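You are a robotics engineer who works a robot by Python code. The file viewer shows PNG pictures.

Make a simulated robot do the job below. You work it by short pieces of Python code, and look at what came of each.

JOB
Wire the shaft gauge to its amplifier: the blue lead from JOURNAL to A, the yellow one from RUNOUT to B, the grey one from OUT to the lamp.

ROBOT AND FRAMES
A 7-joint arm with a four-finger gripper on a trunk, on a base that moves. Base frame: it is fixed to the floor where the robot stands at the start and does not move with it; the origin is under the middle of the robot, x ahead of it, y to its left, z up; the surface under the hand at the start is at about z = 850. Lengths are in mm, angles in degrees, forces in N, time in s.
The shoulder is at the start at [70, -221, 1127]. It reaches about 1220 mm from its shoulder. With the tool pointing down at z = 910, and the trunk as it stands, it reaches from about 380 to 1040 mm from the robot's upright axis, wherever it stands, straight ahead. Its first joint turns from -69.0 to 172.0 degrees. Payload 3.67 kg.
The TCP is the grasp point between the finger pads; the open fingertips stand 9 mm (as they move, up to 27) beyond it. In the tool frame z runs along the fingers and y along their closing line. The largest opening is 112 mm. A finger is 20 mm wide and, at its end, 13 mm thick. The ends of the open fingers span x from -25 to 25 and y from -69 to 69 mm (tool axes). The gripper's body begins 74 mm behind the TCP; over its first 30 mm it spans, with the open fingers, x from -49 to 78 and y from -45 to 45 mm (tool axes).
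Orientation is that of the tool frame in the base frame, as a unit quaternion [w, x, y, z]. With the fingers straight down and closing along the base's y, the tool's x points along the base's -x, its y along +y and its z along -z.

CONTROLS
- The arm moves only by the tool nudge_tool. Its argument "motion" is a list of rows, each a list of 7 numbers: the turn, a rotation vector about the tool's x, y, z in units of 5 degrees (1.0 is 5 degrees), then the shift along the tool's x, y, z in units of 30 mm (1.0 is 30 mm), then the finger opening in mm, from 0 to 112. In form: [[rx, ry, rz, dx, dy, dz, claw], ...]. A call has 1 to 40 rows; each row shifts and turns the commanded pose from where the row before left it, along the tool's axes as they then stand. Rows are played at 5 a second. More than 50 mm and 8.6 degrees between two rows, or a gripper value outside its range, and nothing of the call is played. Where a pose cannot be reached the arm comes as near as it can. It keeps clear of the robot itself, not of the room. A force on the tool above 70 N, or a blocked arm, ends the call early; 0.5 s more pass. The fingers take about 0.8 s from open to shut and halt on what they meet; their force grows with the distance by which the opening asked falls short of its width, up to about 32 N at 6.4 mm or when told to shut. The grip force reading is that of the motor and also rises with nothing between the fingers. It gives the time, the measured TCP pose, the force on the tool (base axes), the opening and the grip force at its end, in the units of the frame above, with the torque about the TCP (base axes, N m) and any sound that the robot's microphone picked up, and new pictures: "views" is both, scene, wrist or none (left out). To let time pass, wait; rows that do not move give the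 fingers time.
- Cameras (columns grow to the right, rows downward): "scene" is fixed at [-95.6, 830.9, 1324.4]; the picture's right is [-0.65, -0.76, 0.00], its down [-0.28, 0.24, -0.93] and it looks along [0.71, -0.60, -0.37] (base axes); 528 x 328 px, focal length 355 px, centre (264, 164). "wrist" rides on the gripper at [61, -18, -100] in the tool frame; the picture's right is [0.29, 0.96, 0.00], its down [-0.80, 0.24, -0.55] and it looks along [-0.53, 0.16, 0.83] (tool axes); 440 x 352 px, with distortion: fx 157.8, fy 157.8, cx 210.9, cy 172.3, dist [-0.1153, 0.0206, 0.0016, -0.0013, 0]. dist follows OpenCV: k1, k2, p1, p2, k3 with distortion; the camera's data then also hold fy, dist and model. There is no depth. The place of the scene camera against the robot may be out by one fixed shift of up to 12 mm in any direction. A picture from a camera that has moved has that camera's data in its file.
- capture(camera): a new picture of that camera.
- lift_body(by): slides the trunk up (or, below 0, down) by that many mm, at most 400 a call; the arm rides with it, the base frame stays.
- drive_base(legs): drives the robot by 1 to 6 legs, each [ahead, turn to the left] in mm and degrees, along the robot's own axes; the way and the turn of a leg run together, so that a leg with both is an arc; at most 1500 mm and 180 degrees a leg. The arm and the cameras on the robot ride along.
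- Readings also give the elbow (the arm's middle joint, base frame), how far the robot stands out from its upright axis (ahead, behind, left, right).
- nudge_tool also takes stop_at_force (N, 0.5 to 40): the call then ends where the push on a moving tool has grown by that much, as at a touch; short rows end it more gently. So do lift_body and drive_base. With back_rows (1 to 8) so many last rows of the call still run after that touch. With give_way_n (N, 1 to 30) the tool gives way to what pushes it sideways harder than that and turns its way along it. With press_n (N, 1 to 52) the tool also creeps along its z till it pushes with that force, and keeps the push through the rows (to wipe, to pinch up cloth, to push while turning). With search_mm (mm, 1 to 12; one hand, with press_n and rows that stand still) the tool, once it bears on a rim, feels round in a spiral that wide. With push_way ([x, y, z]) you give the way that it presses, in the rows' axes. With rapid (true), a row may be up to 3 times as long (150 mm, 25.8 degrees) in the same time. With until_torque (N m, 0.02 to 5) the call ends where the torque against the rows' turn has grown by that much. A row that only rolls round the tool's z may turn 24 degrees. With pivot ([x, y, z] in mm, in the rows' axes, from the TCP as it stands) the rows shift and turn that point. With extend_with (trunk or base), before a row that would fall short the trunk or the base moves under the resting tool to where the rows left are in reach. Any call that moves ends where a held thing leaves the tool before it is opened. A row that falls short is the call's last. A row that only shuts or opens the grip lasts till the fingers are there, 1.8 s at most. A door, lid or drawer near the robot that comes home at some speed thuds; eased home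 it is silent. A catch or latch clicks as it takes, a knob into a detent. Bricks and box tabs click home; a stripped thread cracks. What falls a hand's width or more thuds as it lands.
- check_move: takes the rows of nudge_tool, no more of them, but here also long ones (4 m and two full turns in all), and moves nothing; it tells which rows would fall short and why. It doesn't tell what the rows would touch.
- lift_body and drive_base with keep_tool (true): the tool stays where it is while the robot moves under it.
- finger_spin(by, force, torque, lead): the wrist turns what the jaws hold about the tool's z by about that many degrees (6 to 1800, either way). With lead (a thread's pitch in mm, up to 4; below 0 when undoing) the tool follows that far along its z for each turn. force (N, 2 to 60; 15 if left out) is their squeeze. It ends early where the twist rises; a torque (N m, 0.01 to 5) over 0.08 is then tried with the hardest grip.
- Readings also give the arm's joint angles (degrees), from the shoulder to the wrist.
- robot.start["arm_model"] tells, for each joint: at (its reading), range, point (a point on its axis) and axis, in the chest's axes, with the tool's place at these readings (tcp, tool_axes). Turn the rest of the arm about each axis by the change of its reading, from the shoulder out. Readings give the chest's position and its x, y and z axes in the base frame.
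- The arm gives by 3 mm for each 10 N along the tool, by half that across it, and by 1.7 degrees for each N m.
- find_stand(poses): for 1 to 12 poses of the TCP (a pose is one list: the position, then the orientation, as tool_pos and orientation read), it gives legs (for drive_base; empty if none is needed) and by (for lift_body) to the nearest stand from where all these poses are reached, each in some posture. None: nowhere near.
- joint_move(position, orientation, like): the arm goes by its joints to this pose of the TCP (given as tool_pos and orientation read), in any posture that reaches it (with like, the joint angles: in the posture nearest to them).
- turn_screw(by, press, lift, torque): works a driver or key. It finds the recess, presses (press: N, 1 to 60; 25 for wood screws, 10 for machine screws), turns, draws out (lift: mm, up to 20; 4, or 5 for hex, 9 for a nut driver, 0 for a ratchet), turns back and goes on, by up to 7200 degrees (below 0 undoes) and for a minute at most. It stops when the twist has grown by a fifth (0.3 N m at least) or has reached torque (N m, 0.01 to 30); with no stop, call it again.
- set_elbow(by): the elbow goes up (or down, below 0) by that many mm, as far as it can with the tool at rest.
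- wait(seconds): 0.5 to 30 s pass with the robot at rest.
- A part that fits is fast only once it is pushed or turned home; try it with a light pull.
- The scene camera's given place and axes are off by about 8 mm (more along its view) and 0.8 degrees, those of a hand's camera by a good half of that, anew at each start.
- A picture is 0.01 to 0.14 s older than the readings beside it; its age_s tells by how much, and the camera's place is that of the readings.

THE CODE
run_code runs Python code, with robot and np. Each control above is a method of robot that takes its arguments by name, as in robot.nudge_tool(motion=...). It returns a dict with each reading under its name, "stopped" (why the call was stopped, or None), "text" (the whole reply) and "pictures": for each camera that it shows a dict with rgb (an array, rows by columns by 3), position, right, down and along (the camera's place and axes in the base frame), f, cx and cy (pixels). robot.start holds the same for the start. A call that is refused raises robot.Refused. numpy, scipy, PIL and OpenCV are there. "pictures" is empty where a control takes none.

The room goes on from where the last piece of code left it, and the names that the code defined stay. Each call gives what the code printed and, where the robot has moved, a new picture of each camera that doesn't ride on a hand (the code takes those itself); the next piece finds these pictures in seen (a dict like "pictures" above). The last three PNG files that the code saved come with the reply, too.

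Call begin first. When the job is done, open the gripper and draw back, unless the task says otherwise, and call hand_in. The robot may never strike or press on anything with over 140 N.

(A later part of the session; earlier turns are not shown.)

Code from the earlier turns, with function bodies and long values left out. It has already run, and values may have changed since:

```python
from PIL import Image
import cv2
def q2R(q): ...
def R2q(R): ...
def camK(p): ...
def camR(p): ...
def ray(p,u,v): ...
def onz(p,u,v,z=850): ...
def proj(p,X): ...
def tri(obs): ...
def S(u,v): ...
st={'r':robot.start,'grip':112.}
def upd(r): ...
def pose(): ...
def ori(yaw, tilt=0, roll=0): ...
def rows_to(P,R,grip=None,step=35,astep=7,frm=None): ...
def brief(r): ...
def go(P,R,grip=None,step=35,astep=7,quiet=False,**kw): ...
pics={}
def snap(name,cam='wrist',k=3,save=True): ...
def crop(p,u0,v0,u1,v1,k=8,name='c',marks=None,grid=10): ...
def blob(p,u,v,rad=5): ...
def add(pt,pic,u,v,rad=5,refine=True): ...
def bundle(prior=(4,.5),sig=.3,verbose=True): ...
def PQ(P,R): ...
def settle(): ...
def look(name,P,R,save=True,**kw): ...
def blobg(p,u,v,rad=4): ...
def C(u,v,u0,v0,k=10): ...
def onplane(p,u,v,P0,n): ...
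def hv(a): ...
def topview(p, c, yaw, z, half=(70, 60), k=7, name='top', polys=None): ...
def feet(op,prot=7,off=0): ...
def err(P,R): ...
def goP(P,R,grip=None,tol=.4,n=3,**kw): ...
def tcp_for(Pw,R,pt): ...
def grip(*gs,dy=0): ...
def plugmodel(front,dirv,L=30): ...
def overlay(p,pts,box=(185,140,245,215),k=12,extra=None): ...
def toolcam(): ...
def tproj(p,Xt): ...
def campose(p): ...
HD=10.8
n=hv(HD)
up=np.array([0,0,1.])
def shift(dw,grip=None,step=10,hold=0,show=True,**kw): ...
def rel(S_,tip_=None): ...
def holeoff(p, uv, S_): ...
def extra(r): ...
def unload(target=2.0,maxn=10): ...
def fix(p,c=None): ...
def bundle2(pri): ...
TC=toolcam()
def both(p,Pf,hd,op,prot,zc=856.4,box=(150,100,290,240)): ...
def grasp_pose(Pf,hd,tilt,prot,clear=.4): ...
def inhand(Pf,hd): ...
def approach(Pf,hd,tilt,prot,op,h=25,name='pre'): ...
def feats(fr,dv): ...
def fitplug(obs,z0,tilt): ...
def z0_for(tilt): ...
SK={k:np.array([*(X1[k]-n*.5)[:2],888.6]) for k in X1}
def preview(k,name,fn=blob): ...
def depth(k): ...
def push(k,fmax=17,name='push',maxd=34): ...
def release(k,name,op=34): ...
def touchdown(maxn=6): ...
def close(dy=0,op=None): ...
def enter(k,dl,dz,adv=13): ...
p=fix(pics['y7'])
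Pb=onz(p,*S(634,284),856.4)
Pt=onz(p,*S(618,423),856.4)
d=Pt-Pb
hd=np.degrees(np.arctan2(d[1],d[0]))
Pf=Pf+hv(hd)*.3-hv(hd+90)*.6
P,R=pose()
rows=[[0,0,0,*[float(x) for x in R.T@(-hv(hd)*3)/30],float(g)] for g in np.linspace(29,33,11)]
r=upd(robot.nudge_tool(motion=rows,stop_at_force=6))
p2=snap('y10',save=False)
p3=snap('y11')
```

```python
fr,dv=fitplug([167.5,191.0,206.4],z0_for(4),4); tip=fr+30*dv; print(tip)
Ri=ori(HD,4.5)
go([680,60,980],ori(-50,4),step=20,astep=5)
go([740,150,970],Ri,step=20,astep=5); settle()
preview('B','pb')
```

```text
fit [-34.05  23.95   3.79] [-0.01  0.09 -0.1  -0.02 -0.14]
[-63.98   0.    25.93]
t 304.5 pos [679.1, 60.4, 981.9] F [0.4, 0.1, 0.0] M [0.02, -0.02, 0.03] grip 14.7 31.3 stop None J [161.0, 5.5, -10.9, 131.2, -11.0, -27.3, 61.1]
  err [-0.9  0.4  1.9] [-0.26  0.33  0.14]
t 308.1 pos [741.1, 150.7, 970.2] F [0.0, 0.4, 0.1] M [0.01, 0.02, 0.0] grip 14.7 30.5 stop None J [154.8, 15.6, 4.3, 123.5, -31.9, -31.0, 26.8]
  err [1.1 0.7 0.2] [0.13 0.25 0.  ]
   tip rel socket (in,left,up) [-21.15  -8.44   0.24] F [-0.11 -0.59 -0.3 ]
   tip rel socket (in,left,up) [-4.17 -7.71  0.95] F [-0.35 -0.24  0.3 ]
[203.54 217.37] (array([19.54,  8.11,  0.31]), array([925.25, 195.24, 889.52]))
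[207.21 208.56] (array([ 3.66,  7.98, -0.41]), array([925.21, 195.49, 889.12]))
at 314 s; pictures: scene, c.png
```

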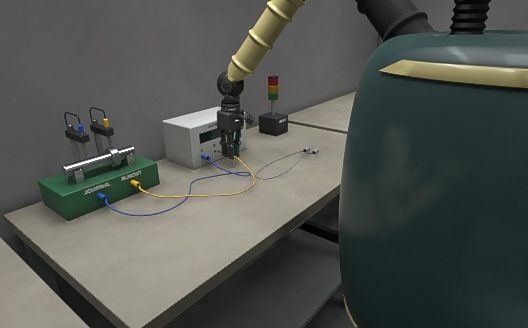

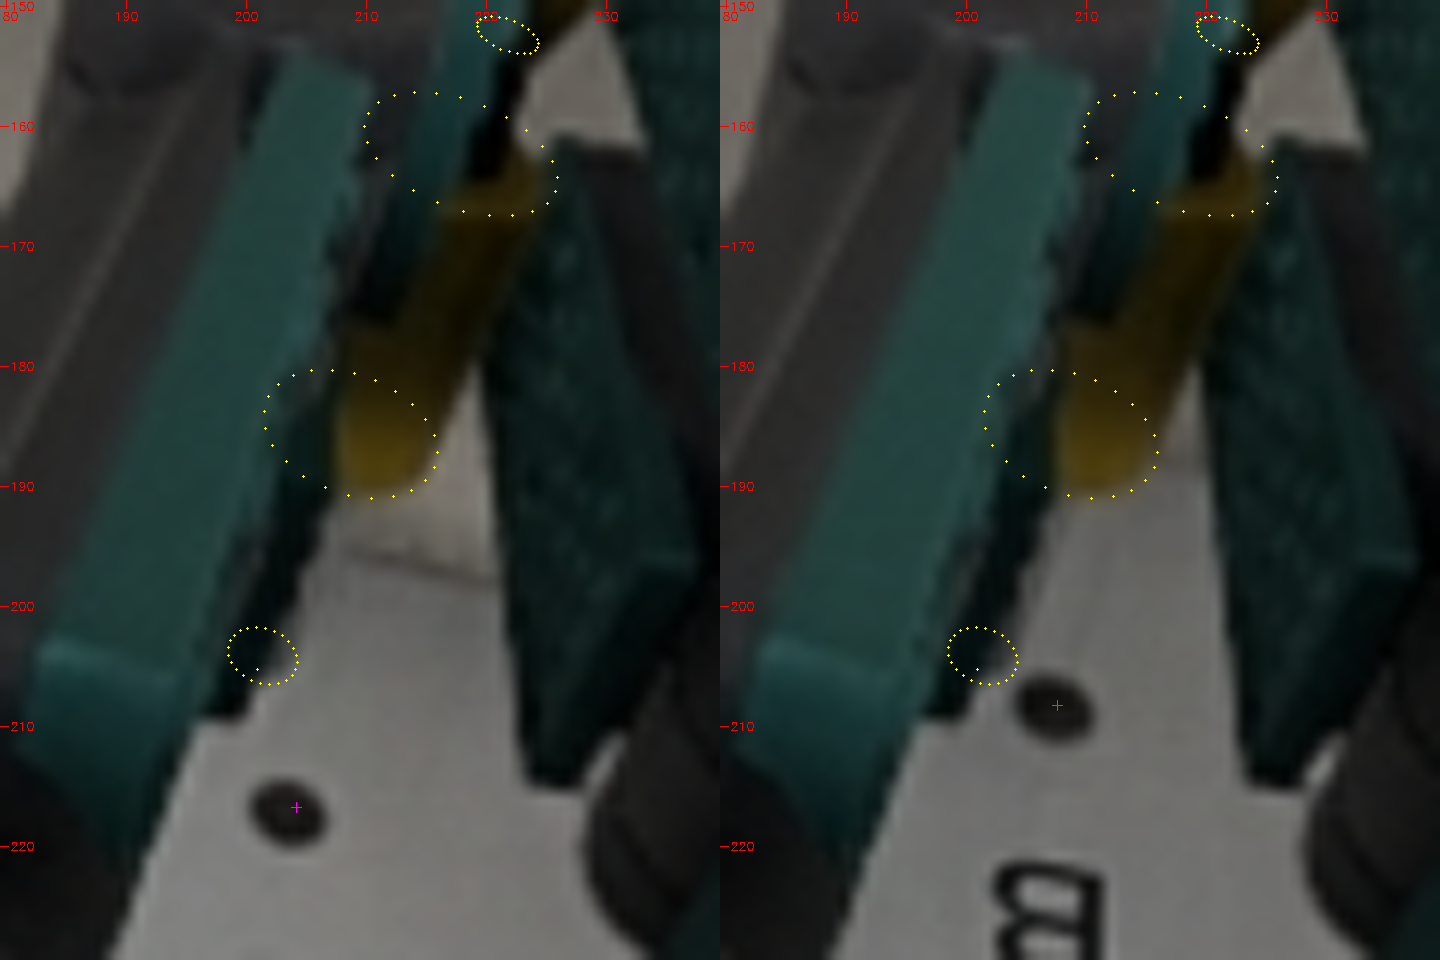

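```python
if enter('B',8.0,0.4,12): print(push('B'))
```

```text
tip rel socket (in,left,up) [-4.16 -0.18  0.75] F [-0.14 -0.18  0.  ]
t 318.0 pos [868.1, 183.3, 911.2] F [-1.5, 0.9, 2.4] M [0.03, -0.12, 0.08] grip 14.7 31.0 stop None J [139.6, 15.4, 8.6, 105.1, -30.8, -34.7, 24.2]
   tip rel socket (in,left,up) [ 7.32 -1.43  1.41] F [-1.3   1.17  2.4 ]
depth 9.9 F [-3.56  1.68  2.9 ] M [0.08, -0.04, 0.06] 14.7 []
depth 14.6 F [-3.68  1.03  2.69] M [0.04, -0.08, 0.06] 14.7 []
depth 16.6 F [-3.98  2.    2.71] M [0.04, -0.02, 0.1] 14.7 []
depth 17.2 F [-8.64  1.65  2.63] M [0.05, 0.04, 0.13] 14.7 []
depth 17.9 F [-12.81   2.69   4.81] M [0.05, 0.04, 0.14] 14.7 []
depth 23.4 F [-10.62   1.45   1.17] M [-0.14, 0.21, 0.0] 14.7 []
depth 25.9 F [-11.13   1.49   1.13] M [0.07, 0.17, 0.23] 14.7 []
depth 26.4 F [-13.05   0.96   1.39] M [2.05, -3.91, -0.47] 15.5 []
depth 27.2 F [-14.54   0.4    0.28] M [0.19, 0.07, 0.26] 15.5 ['heard: snap']
   tip rel socket (in,left,up) [27.23 -0.73  3.09] F [ 2.5   5.12 -6.8 ]
True
at 331 s; pictures: scene, c.png
```

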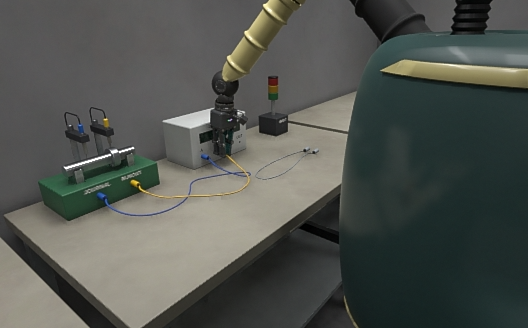

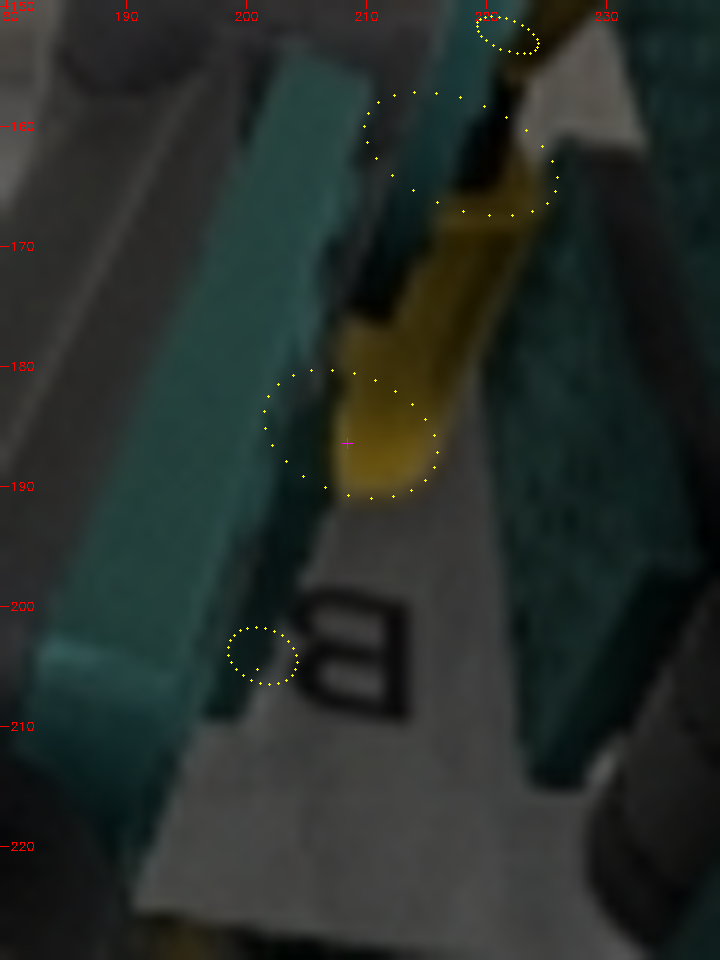

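```python
unload(1.5); rel(SK['B'])
grip(20,28,34)
shift(up*45-n*6,step=10,stop_at_force=8,show=False); shift(-n*40+up*5,step=20,show=False); grip(112); settle()
p=snap('rb',save=False)
def seatimg(p,ks,box,k=8,body=28,rad=7.15):
    im=crop(p,*box,k,None); q=fix(p)
    for kk in ks:
        nn=NN.get(kk,n); ll=np.cross(up,nn)
        for s_ in (0,body):
            for t in np.linspace(0,2*np.pi,20,endpoint=False):
                u,v=proj(q,SK[kk]-nn*s_+rad*(ll*np.cos(t)+up*np.sin(t)))[0]; cv2.circle(im,(int((u-box[0]+.5)*k),int((v-box[1]+.5)*k)),1,(255,0,255),-1)
    return im
NN={}
Image.fromarray(seatimg(p,['A','B','C'],(130,130,290,230))).save('c.png')
```

```text
axial force 1.55565919186817
   tip rel socket (in,left,up) [28.42 -0.62  3.73] F [3.35 2.11 7.5 ]
t 338.0 pos [888.5, 187.6, 912.8] F [0.2, -0.8, 1.2] M [0.06, -0.02, 0.04] grip 34.4 0.0 stop None J [138.4, 15.1, 9.0, 102.3, -30.4, -35.8, 23.2]
t 342.5 pos [842.3, 180.6, 957.8] F [-0.2, 0.2, -0.3] M [-0.02, -0.01, 0.04] grip 111.6 0.2 stop None J [145.7, 15.3, 8.1, 108.7, -29.1, -37.0, 23.4]
at 343 s; pictures: scene, c.png
```

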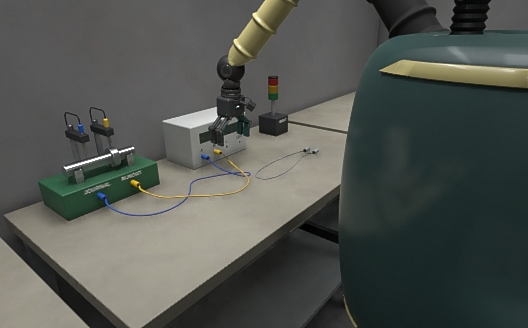

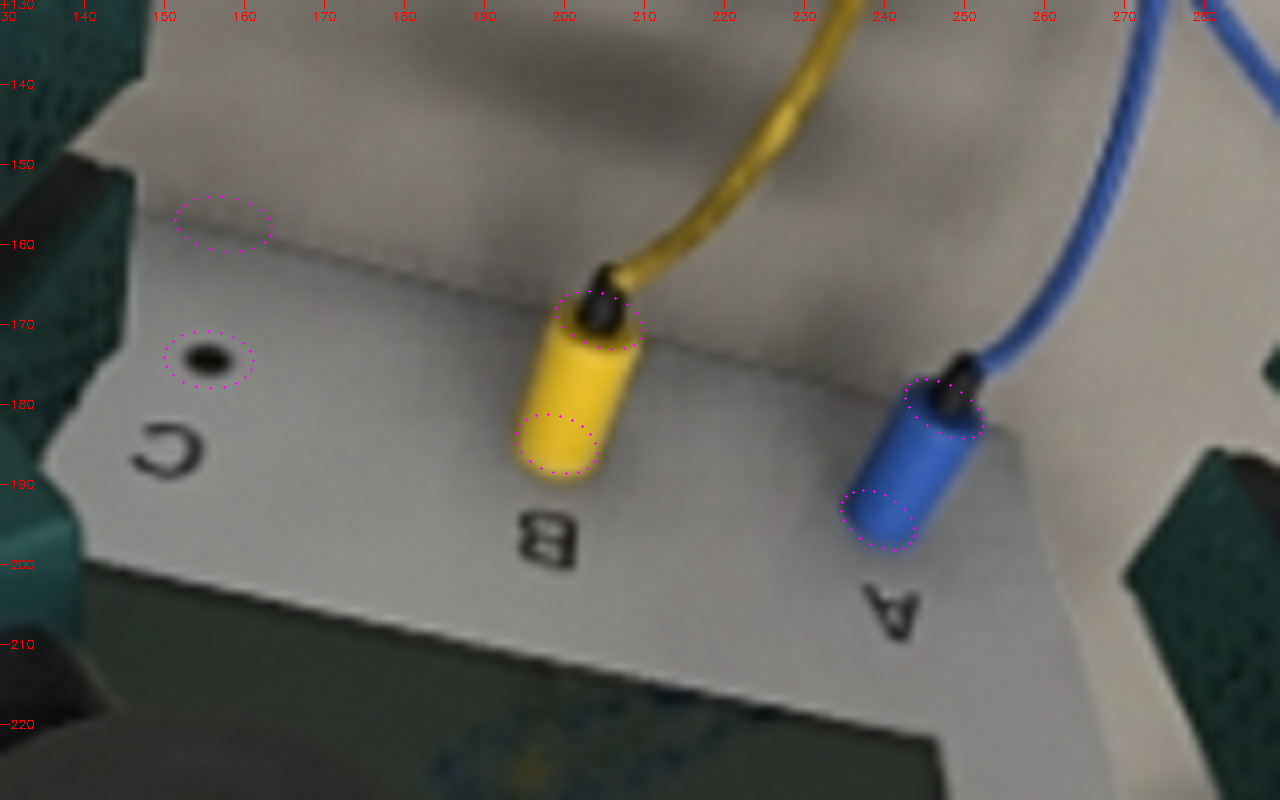

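```python
go([800,60,1010],ori(5,10))
look('l1',[890,-200,1010],ori(0,15),save=False)
look('l2',[945,-190,935],ori(-25,20),save=False)
look('l3',[945,-250,935],ori(25,20),save=False)
def bright(im,g=.55): return (255*(im/255.)**g).astype('u1')
Image.fromarray(np.hstack([bright(crop(pics[nm],140,110,290,250,4,None,grid=20)) for nm in('l1','l2','l3')])).save('c.png')
```

```text
t 344.3 pos [799.0, 60.1, 1013.5] F [1.0, 0.7, -0.6] M [0.0, -0.01, 0.0] grip 111.6 0.0 stop None J [159.4, 20.9, -3.4, 118.4, -33.2, -32.7, 23.5]
  err [-1.   0.1  3.5] [ 0.49  0.26 -0.24]
t 346.4 pos [892.0, -198.2, 1010.6] F [0.1, 0.5, 0.5] M [-0.02, 0.03, 0.03] grip 111.6 0.1 stop None J [160.6, 38.2, -16.4, 100.3, -39.0, -37.5, 7.8]
  err [2.  1.8 0.6] [-0.48 -0.06  0.17]
t 348.2 pos [945.8, -192.9, 934.8] F [0.2, -0.4, -1.3] M [-0.02, 0.02, 0.0] grip 111.6 0.1 stop None J [145.2, 27.9, -18.7, 97.2, -32.4, -23.3, 33.1]
  err [ 0.8 -2.9 -0.2] [-0.08 -0.03  0.13]
t 350.7 pos [947.0, -249.1, 933.4] F [-0.2, -0.9, -0.6] M [0.02, -0.04, 0.01] grip 111.6 0.1 stop None J [154.1, 56.5, -5.3, 89.4, -46.5, -40.7, -20.5]
  err [ 2.   0.9 -1.6] [ 0.24 -0.24 -0.1 ]
at 351 s; pictures: scene, c.png
```

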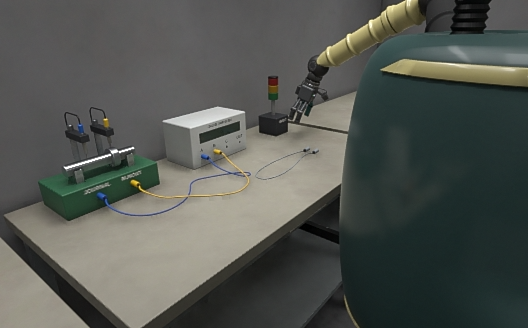

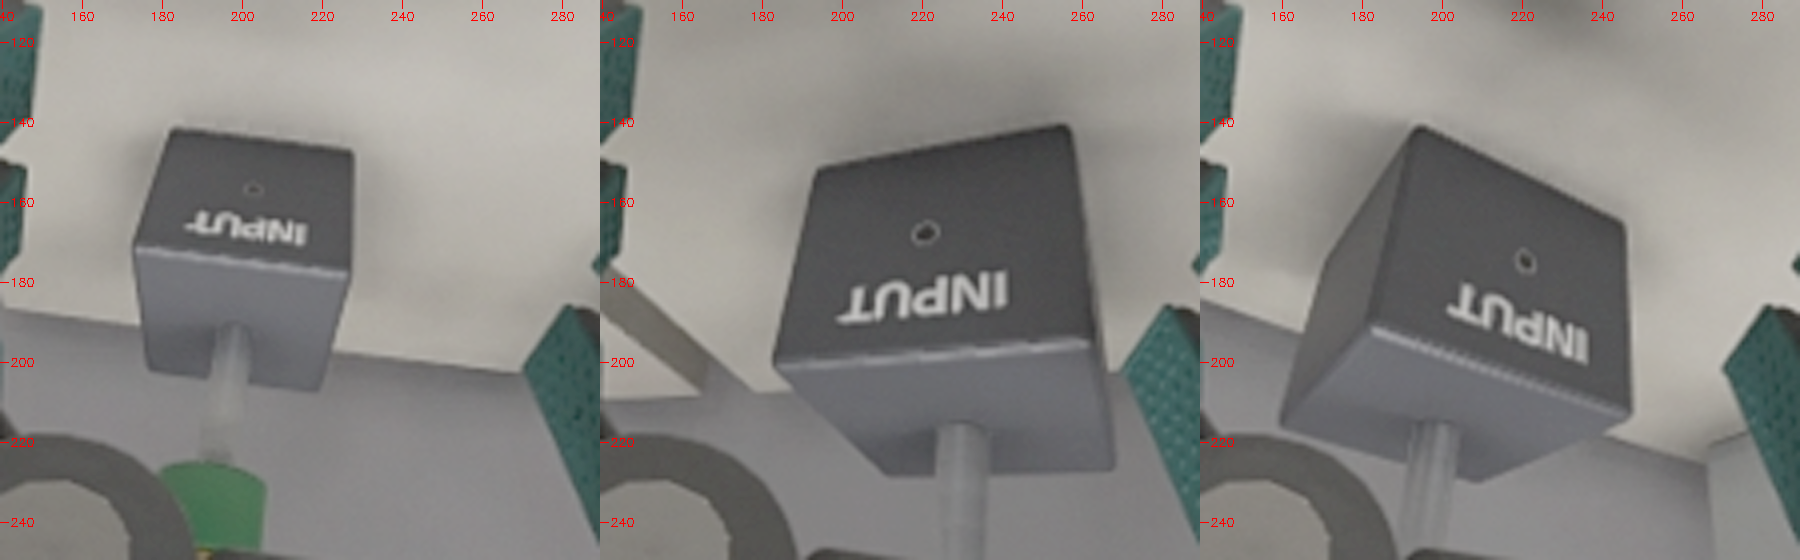

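```python
def C4(u,v,i): return C(u-600*i,v,140,110,4)
LL=['l1','l2','l3']
pts=dict(hole=[(253,189),(925,233),(1525,261)],bl=[(354,151),(1070,124),(1624,223)],br=[(173,128),(817,170),(1419,125)],tl=[(350,272),(1094,342),(1633,413)],tr=[(133,247),(774,365),(1371,327)])
L={}
for k,v in pts.items():
    L[k],e=tri([(fix(pics[nm]),*C4(*uv,i)) for i,(nm,uv) in enumerate(zip(LL,v))]); print(k,L[k],e)
for a,b in (('bl','br'),('tl','tr')):
    d=L[a]-L[b]; print(np.degrees(np.arctan2(d[1],d[0]))-90,np.linalg.norm(d))
go([860,-170,990],ori(-30,5))
look('e1',[775,-150,915],ori(-95,0),save=False)
look('e2',[775,-140,915],ori(-25,-5),save=False)
ims=[]
for nm in ('e1','e2'):
    c=proj(fix(pics[nm]),[765,-135,856])[0].astype(int); print(c[0]-45,c[1]-45)
    ims.append(crop(pics[nm],c[0]-45,c[1]-45,c[0]+45,c[1]+45,10,None))
Image.fromarray(np.hstack(ims)).save('c.png')
```

```text
hole [ 999.64 -201.85  889.27] [array([-0.11,  0.21]), array([0.05, 0.14]), array([ 0.24, -0.35])]
bl [ 994.87 -158.03  850.19] [array([-0.13,  0.1 ]), array([ 0.11, -0.03]), array([ 0.09, -0.09])]
br [1009.95 -243.31  851.65] [array([-0.18,  0.07]), array([0.15, 0.07]), array([ 0.2 , -0.15])]
tl [ 993.44 -158.89  927.26] [array([0.16, 0.39]), array([-0.52, -0.56]), array([0.07, 0.02])]
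tr [1010.24 -243.14  927.49] [array([0.01, 0.15]), array([-0.05,  0.4 ]), array([ 0.26, -0.6 ])]
10.025372224057904 86.6134718099984
11.272007378230072 85.91285212901789
t 353.4 pos [858.7, -171.8, 989.9] F [-0.2, -0.8, -0.9] M [-0.02, 0.0, -0.01] grip 111.6 0.0 stop None J [155.4, 30.1, -18.4, 101.7, -28.5, -42.2, 33.2]
  err [-1.3 -1.8 -0.1] [-0.14 -0.18  0.06]
t 355.9 pos [775.7, -148.5, 914.3] F [0.4, -0.6, -1.2] M [0.02, 0.04, -0.01] grip 111.6 0.1 stop None J [149.6, 20.5, -27.4, 112.2, -3.7, -32.3, 78.1]
  err [ 0.7  1.5 -0.7] [0.02 0.49 0.06]
t 358.8 pos [775.4, -140.2, 915.3] F [0.3, -0.8, 0.1] M [0.0, 0.02, 0.0] grip 111.6 0.1 stop None J [154.7, 33.6, -18.3, 110.3, -30.1, -41.9, 30.8]
  err [ 0.4 -0.2  0.3] [-0.24 -0.37  0.16]
164 77
174 86
at 359 s; pictures: scene, c.png
```

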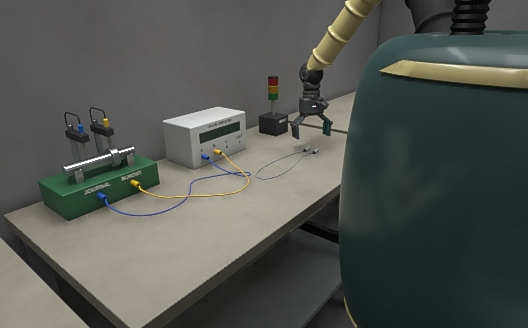

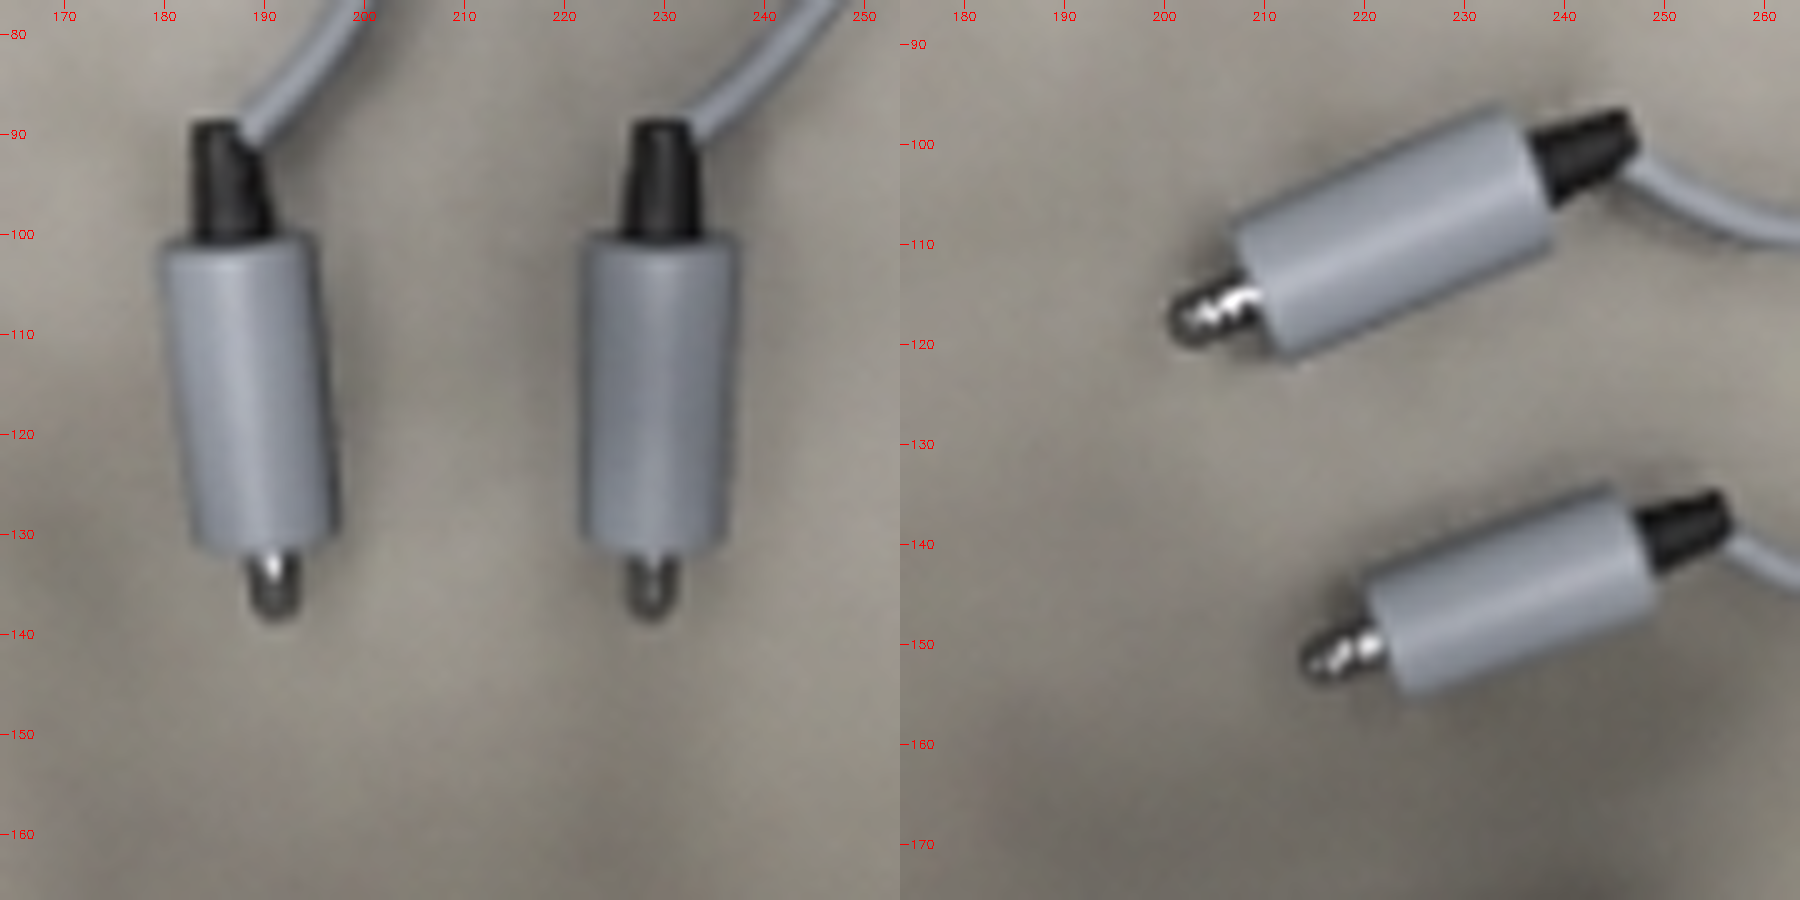

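```python
e1,e2=fix(pics['e1']),fix(pics['e2'])
D={'in_tip':((651,598),(1324,660)),'in_front':((654,540),(1385,638)),'in_back':((661,238),(1634,542)),'out_tip':((275,598),(1193,321)),'out_front':((267,540),(1257,296)),'out_back':((237,242),(1528,177))}
Gy={}
for k,(a,b) in D.items():
    Gy[k],e=tri([(e1,*C(*a,164,77)),(e2,*C(b[0]-900,b[1],174,86))]); print(k,Gy[k],e)
for s_ in ('in','out'):
    t,f,b=Gy[s_+'_tip'],Gy[s_+'_front'],Gy[s_+'_back']
    d=t-b; print(s_,np.linalg.norm(t-f),np.linalg.norm(f-b),np.degrees(np.arctan2(d[1],d[0])))
print('dia',np.linalg.norm(onz(e1,*C(581,400,164,77),856.4)-onz(e1,*C(733,400,164,77),856.4)),np.linalg.norm(onz(e1,*C(626,580,164,77),856.4)-onz(e1,*C(678,580,164,77),856.4)))
Pf=Gy['in_front'].copy(); d=Gy['in_tip']-Gy['in_back']; hd=np.degrees(np.arctan2(d[1],d[0]))
Image.fromarray(np.hstack([topview(p,Pf,hd,856.4,half=(80,60),name=None,polys=feet(34,11)) for p in(e1,e2)])).save('top.png')
```

```text
in_tip [ 784.74 -142.4   861.27] [array([-0.69, -0.82]), array([-0.4,  0.9])]
in_front [ 783.02 -136.06  862.53] [array([-0.9 , -1.04]), array([-0.51,  1.16])]
in_back [ 777.04 -109.64  860.22] [array([-0.76, -0.9 ]), array([-0.47,  0.88])]
out_tip [ 748.62 -149.87  862.34] [array([-0.64, -0.68]), array([-0.4 ,  0.86])]
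out_front [ 747.07 -143.66  863.69] [array([-0.69, -0.73]), array([-0.43,  0.92])]
out_back [ 740.35 -117.72  861.24] [array([-0.7 , -0.74]), array([-0.46,  0.84])]
in 6.688271717403434 27.186318980849357 -76.77090560925178
out 6.541367772049209 26.90833495958641 -75.57009386328227
dia 14.589691378268457 5.283633923402827
at 359 s; pictures: top.png
```

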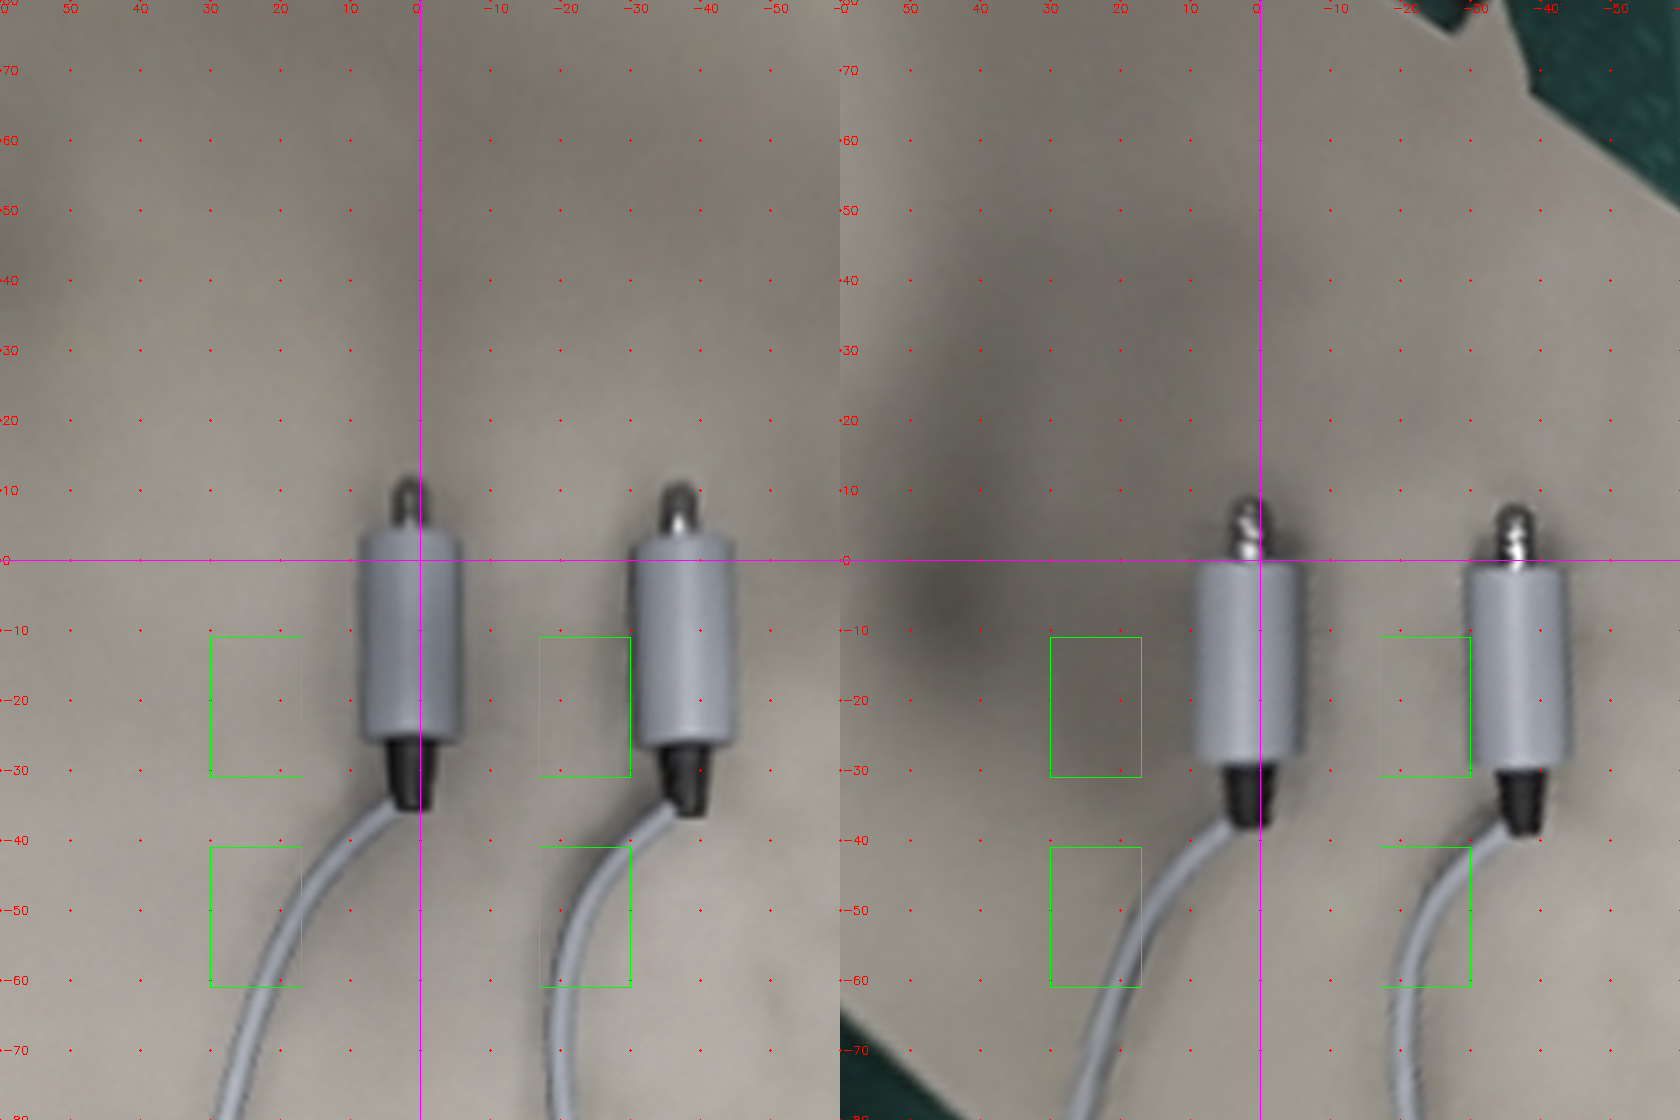

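```python
SK['L']=np.array([999.6,-201.9,888.8])
Pf=Pf+hv(hd)*1.5+hv(hd+90)*1.4; Pf[2]=856.5
PfG2=Pf-hv(hd+90)*38
go([785,-140,930],ori(hd,4.5),grip=39)
Pq=Pf+hv(hd+90)*9
approach(Pq,hd,4.5,-12,39)
```

```text
t 361.4 pos [784.6, -140.1, 930.9] F [0.1, -0.1, -1.0] M [-0.02, -0.02, -0.02] grip 38.5 0.1 stop None J [150.7, 18.8, -25.5, 112.8, -11.8, -31.5, 69.3]
  err [-0.4 -0.1  0.9] [ 0.3   0.31 -0.07]
t 367.0 pos [789.4, -121.2, 880.0] F [-0.3, 0.6, 0.4] M [0.01, 0.0, 0.0] grip 38.5 0.1 stop None J [145.0, 18.6, -23.4, 112.9, -10.5, -26.2, 70.3]
None
   pad corner rel plug front: along 12.2 left -0.8; rear tip clearance 1.9
at 367 s; pictures: scene, top.png
```

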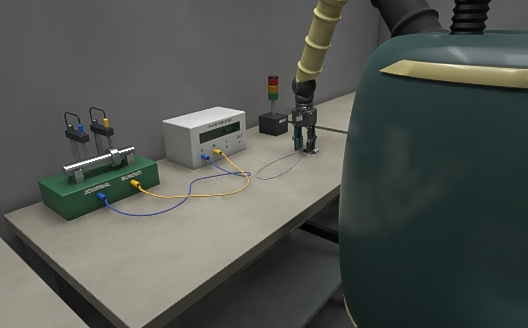

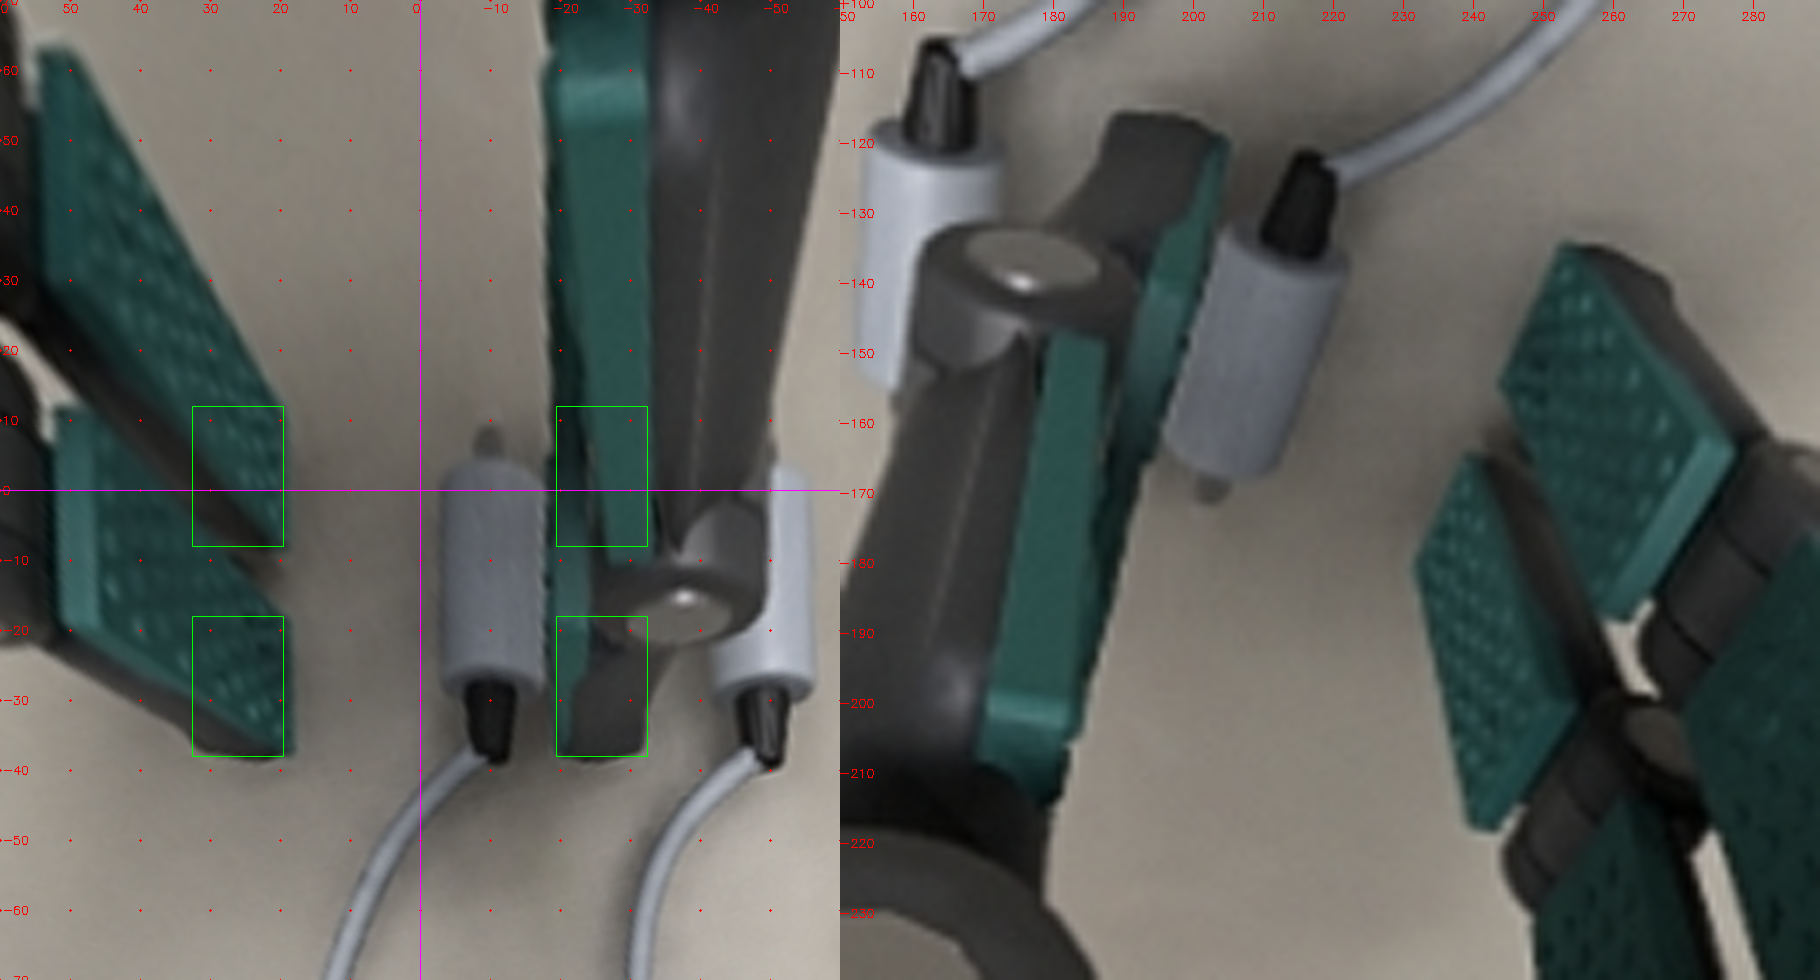

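```python
touchdown()
shift(-hv(hd)*23.5,step=3,stop_at_force=6); settle(); inhand(Pq,hd)
p1=snap('e4',save=False)
touchdown()
close(-9.5)
p2=snap('e5',save=False)
Image.fromarray(np.hstack([crop(p1,160,110,280,230,8,None),crop(p2,180,150,240,230,12,None,grid=5)])).save('c.png')
```

```text
z 879.4 Fz 0.48
z 879.5 Fz 3.13
t 371.9 pos [784.8, -97.5, 878.4] F [-0.4, 0.2, 0.9] M [0.0, -0.02, 0.02] grip 38.5 0.0 stop None J [144.7, 16.5, -22.3, 114.4, -9.4, -25.6, 71.5]
   pad corner rel plug front: along -11.8 left 0.2; rear tip clearance 0.2
z 878.3 Fz 3.0
t 375.9 pos [775.7, -101.9, 879.6] F [0.0, 0.5, -0.2] M [0.0, -0.05, -0.01] grip 15.2 31.2 stop None J [145.4, 16.7, -22.8, 115.7, -9.4, -24.7, 71.1]
at 376 s; pictures: scene, c.png
```

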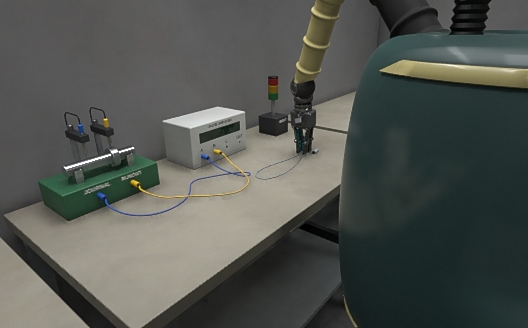

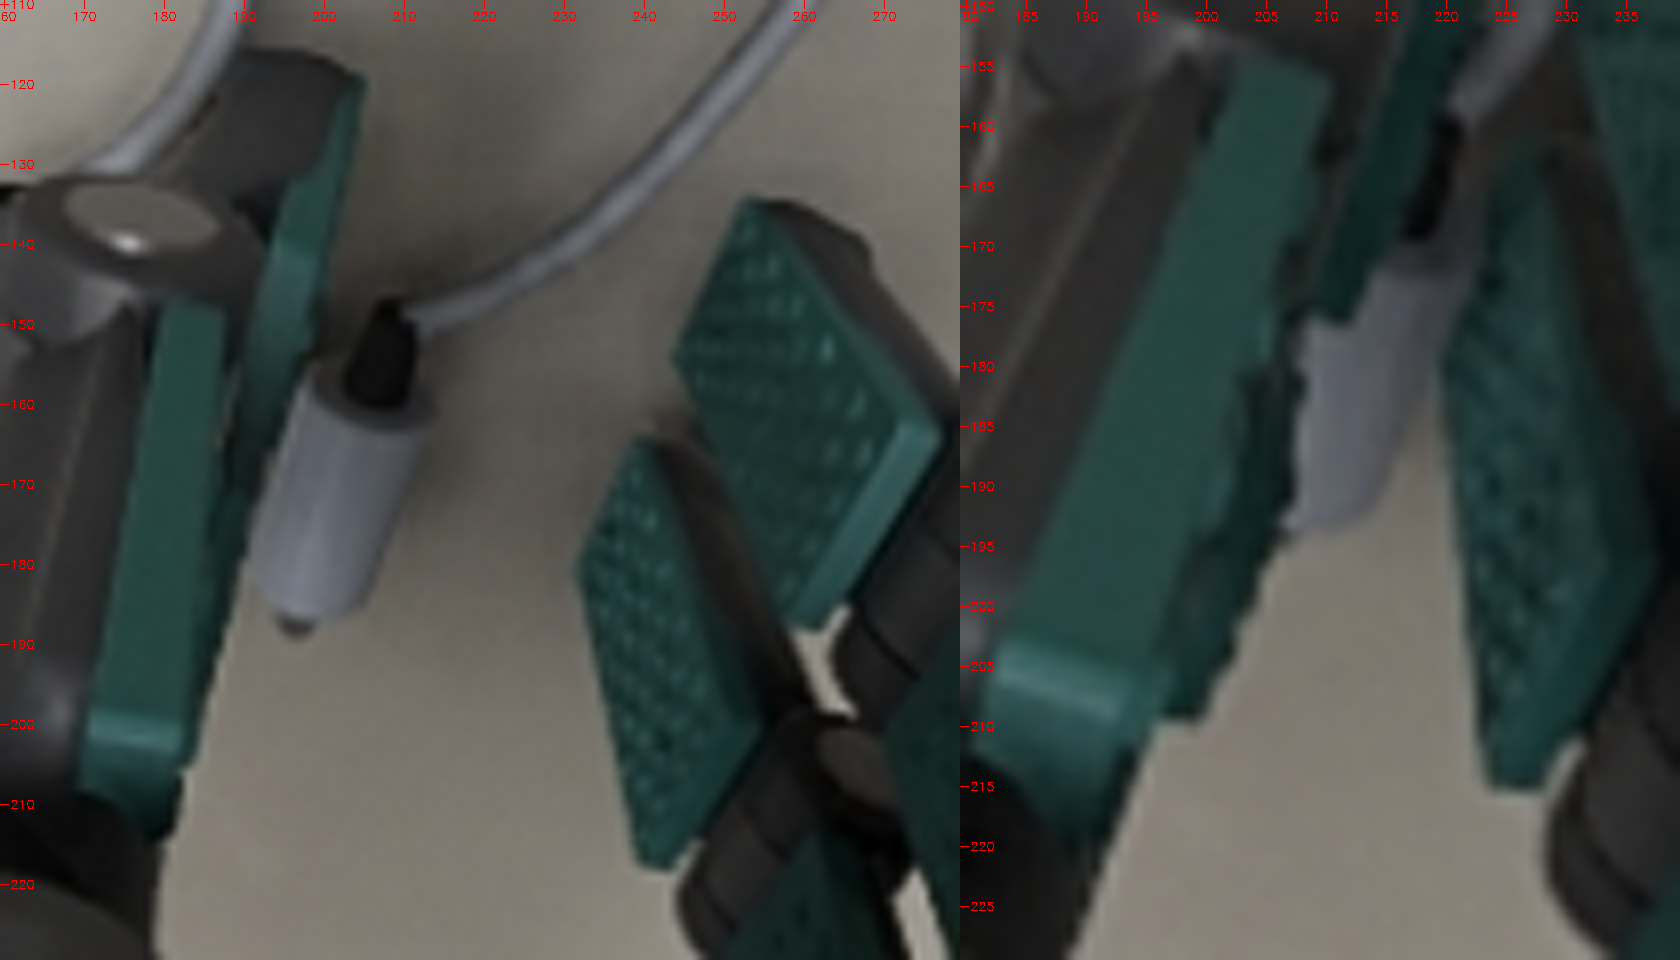

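```python
_pm=plugmodel
def plugmodel(front,dirv,L=9.5): return _pm(front,dirv,L)
def feats(fr,dv):
    m=tproj(None,plugmodel(fr,dv)); 
    t=np.array(fr)+np.array(dv)/np.linalg.norm(dv)*6.75; c=tproj(None,t)[0]; rr=2.75*157.8/np.linalg.norm(t-TC['position'])
    return np.array([m[24:48,1].max(),m[:24,1].max(),c[1]+rr])
fr,dv=fitplug([171.8,193.7,195.2],z0_for(4.5),4.5); tip=fr+9.5*dv; print(tip)
shift(up*40,step=8); settle(); p3=snap('e6',save=False)
Image.fromarray(np.hstack([overlay(p,plugmodel(fr,dv),(180,150,240,230),12) for p in(p2,p3)])).save('g.png')
Ri=ori(HD,5)
go([800,-60,960],ori(-45,4.5),step=20,astep=5)
go([850,40,945],Ri,step=20,astep=5); settle()
snap('e7')
preview('OUT','po')
```

```text
fit [-38.15  24.89   5.49] [-0.3   0.02  0.39  0.14  0.66]
[-47.61   0.    25.8 ]
t 378.0 pos [776.7, -100.2, 918.5] F [0.8, 0.6, 0.3] M [-0.02, 0.04, -0.03] grip 15.2 31.0 stop None J [149.2, 15.6, -23.4, 115.6, -9.6, -28.5, 71.1]
t 380.4 pos [799.9, -59.6, 961.7] F [-0.5, -0.3, 0.3] M [-0.04, -0.01, -0.01] grip 14.7 30.1 stop None J [153.8, 18.6, -16.7, 114.2, -21.2, -33.2, 52.7]
  err [-0.1  0.4  1.7] [-0.15  0.22 -0.19]
t 383.1 pos [849.0, 38.7, 942.0] F [0.0, 0.1, 0.4] M [0.03, -0.01, -0.02] grip 14.7 29.9 stop None J [148.7, 27.4, 0.4, 110.0, -39.0, -36.8, 18.9]
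  err [-1.  -1.3 -3. ] [ 0.03 -0.41  0.  ]
   tip rel socket (in,left,up) [-20.26  -7.93  -0.8 ] F [-0.1   0.02 -0.8 ]
   tip rel socket (in,left,up) [-5.36 -7.1  -0.32] F [-0.07  0.73 -0.2 ]
[206.82 208.44] (array([20.31,  7.58,  0.61]), array([949.19,  68.11, 888.84]))
[210.08 199.63] (array([ 6.1 ,  7.07, -0.11]), array([949.  ,  69.1 , 888.75]))
at 388 s; pictures: scene, g.png, e7.png, c.png
```

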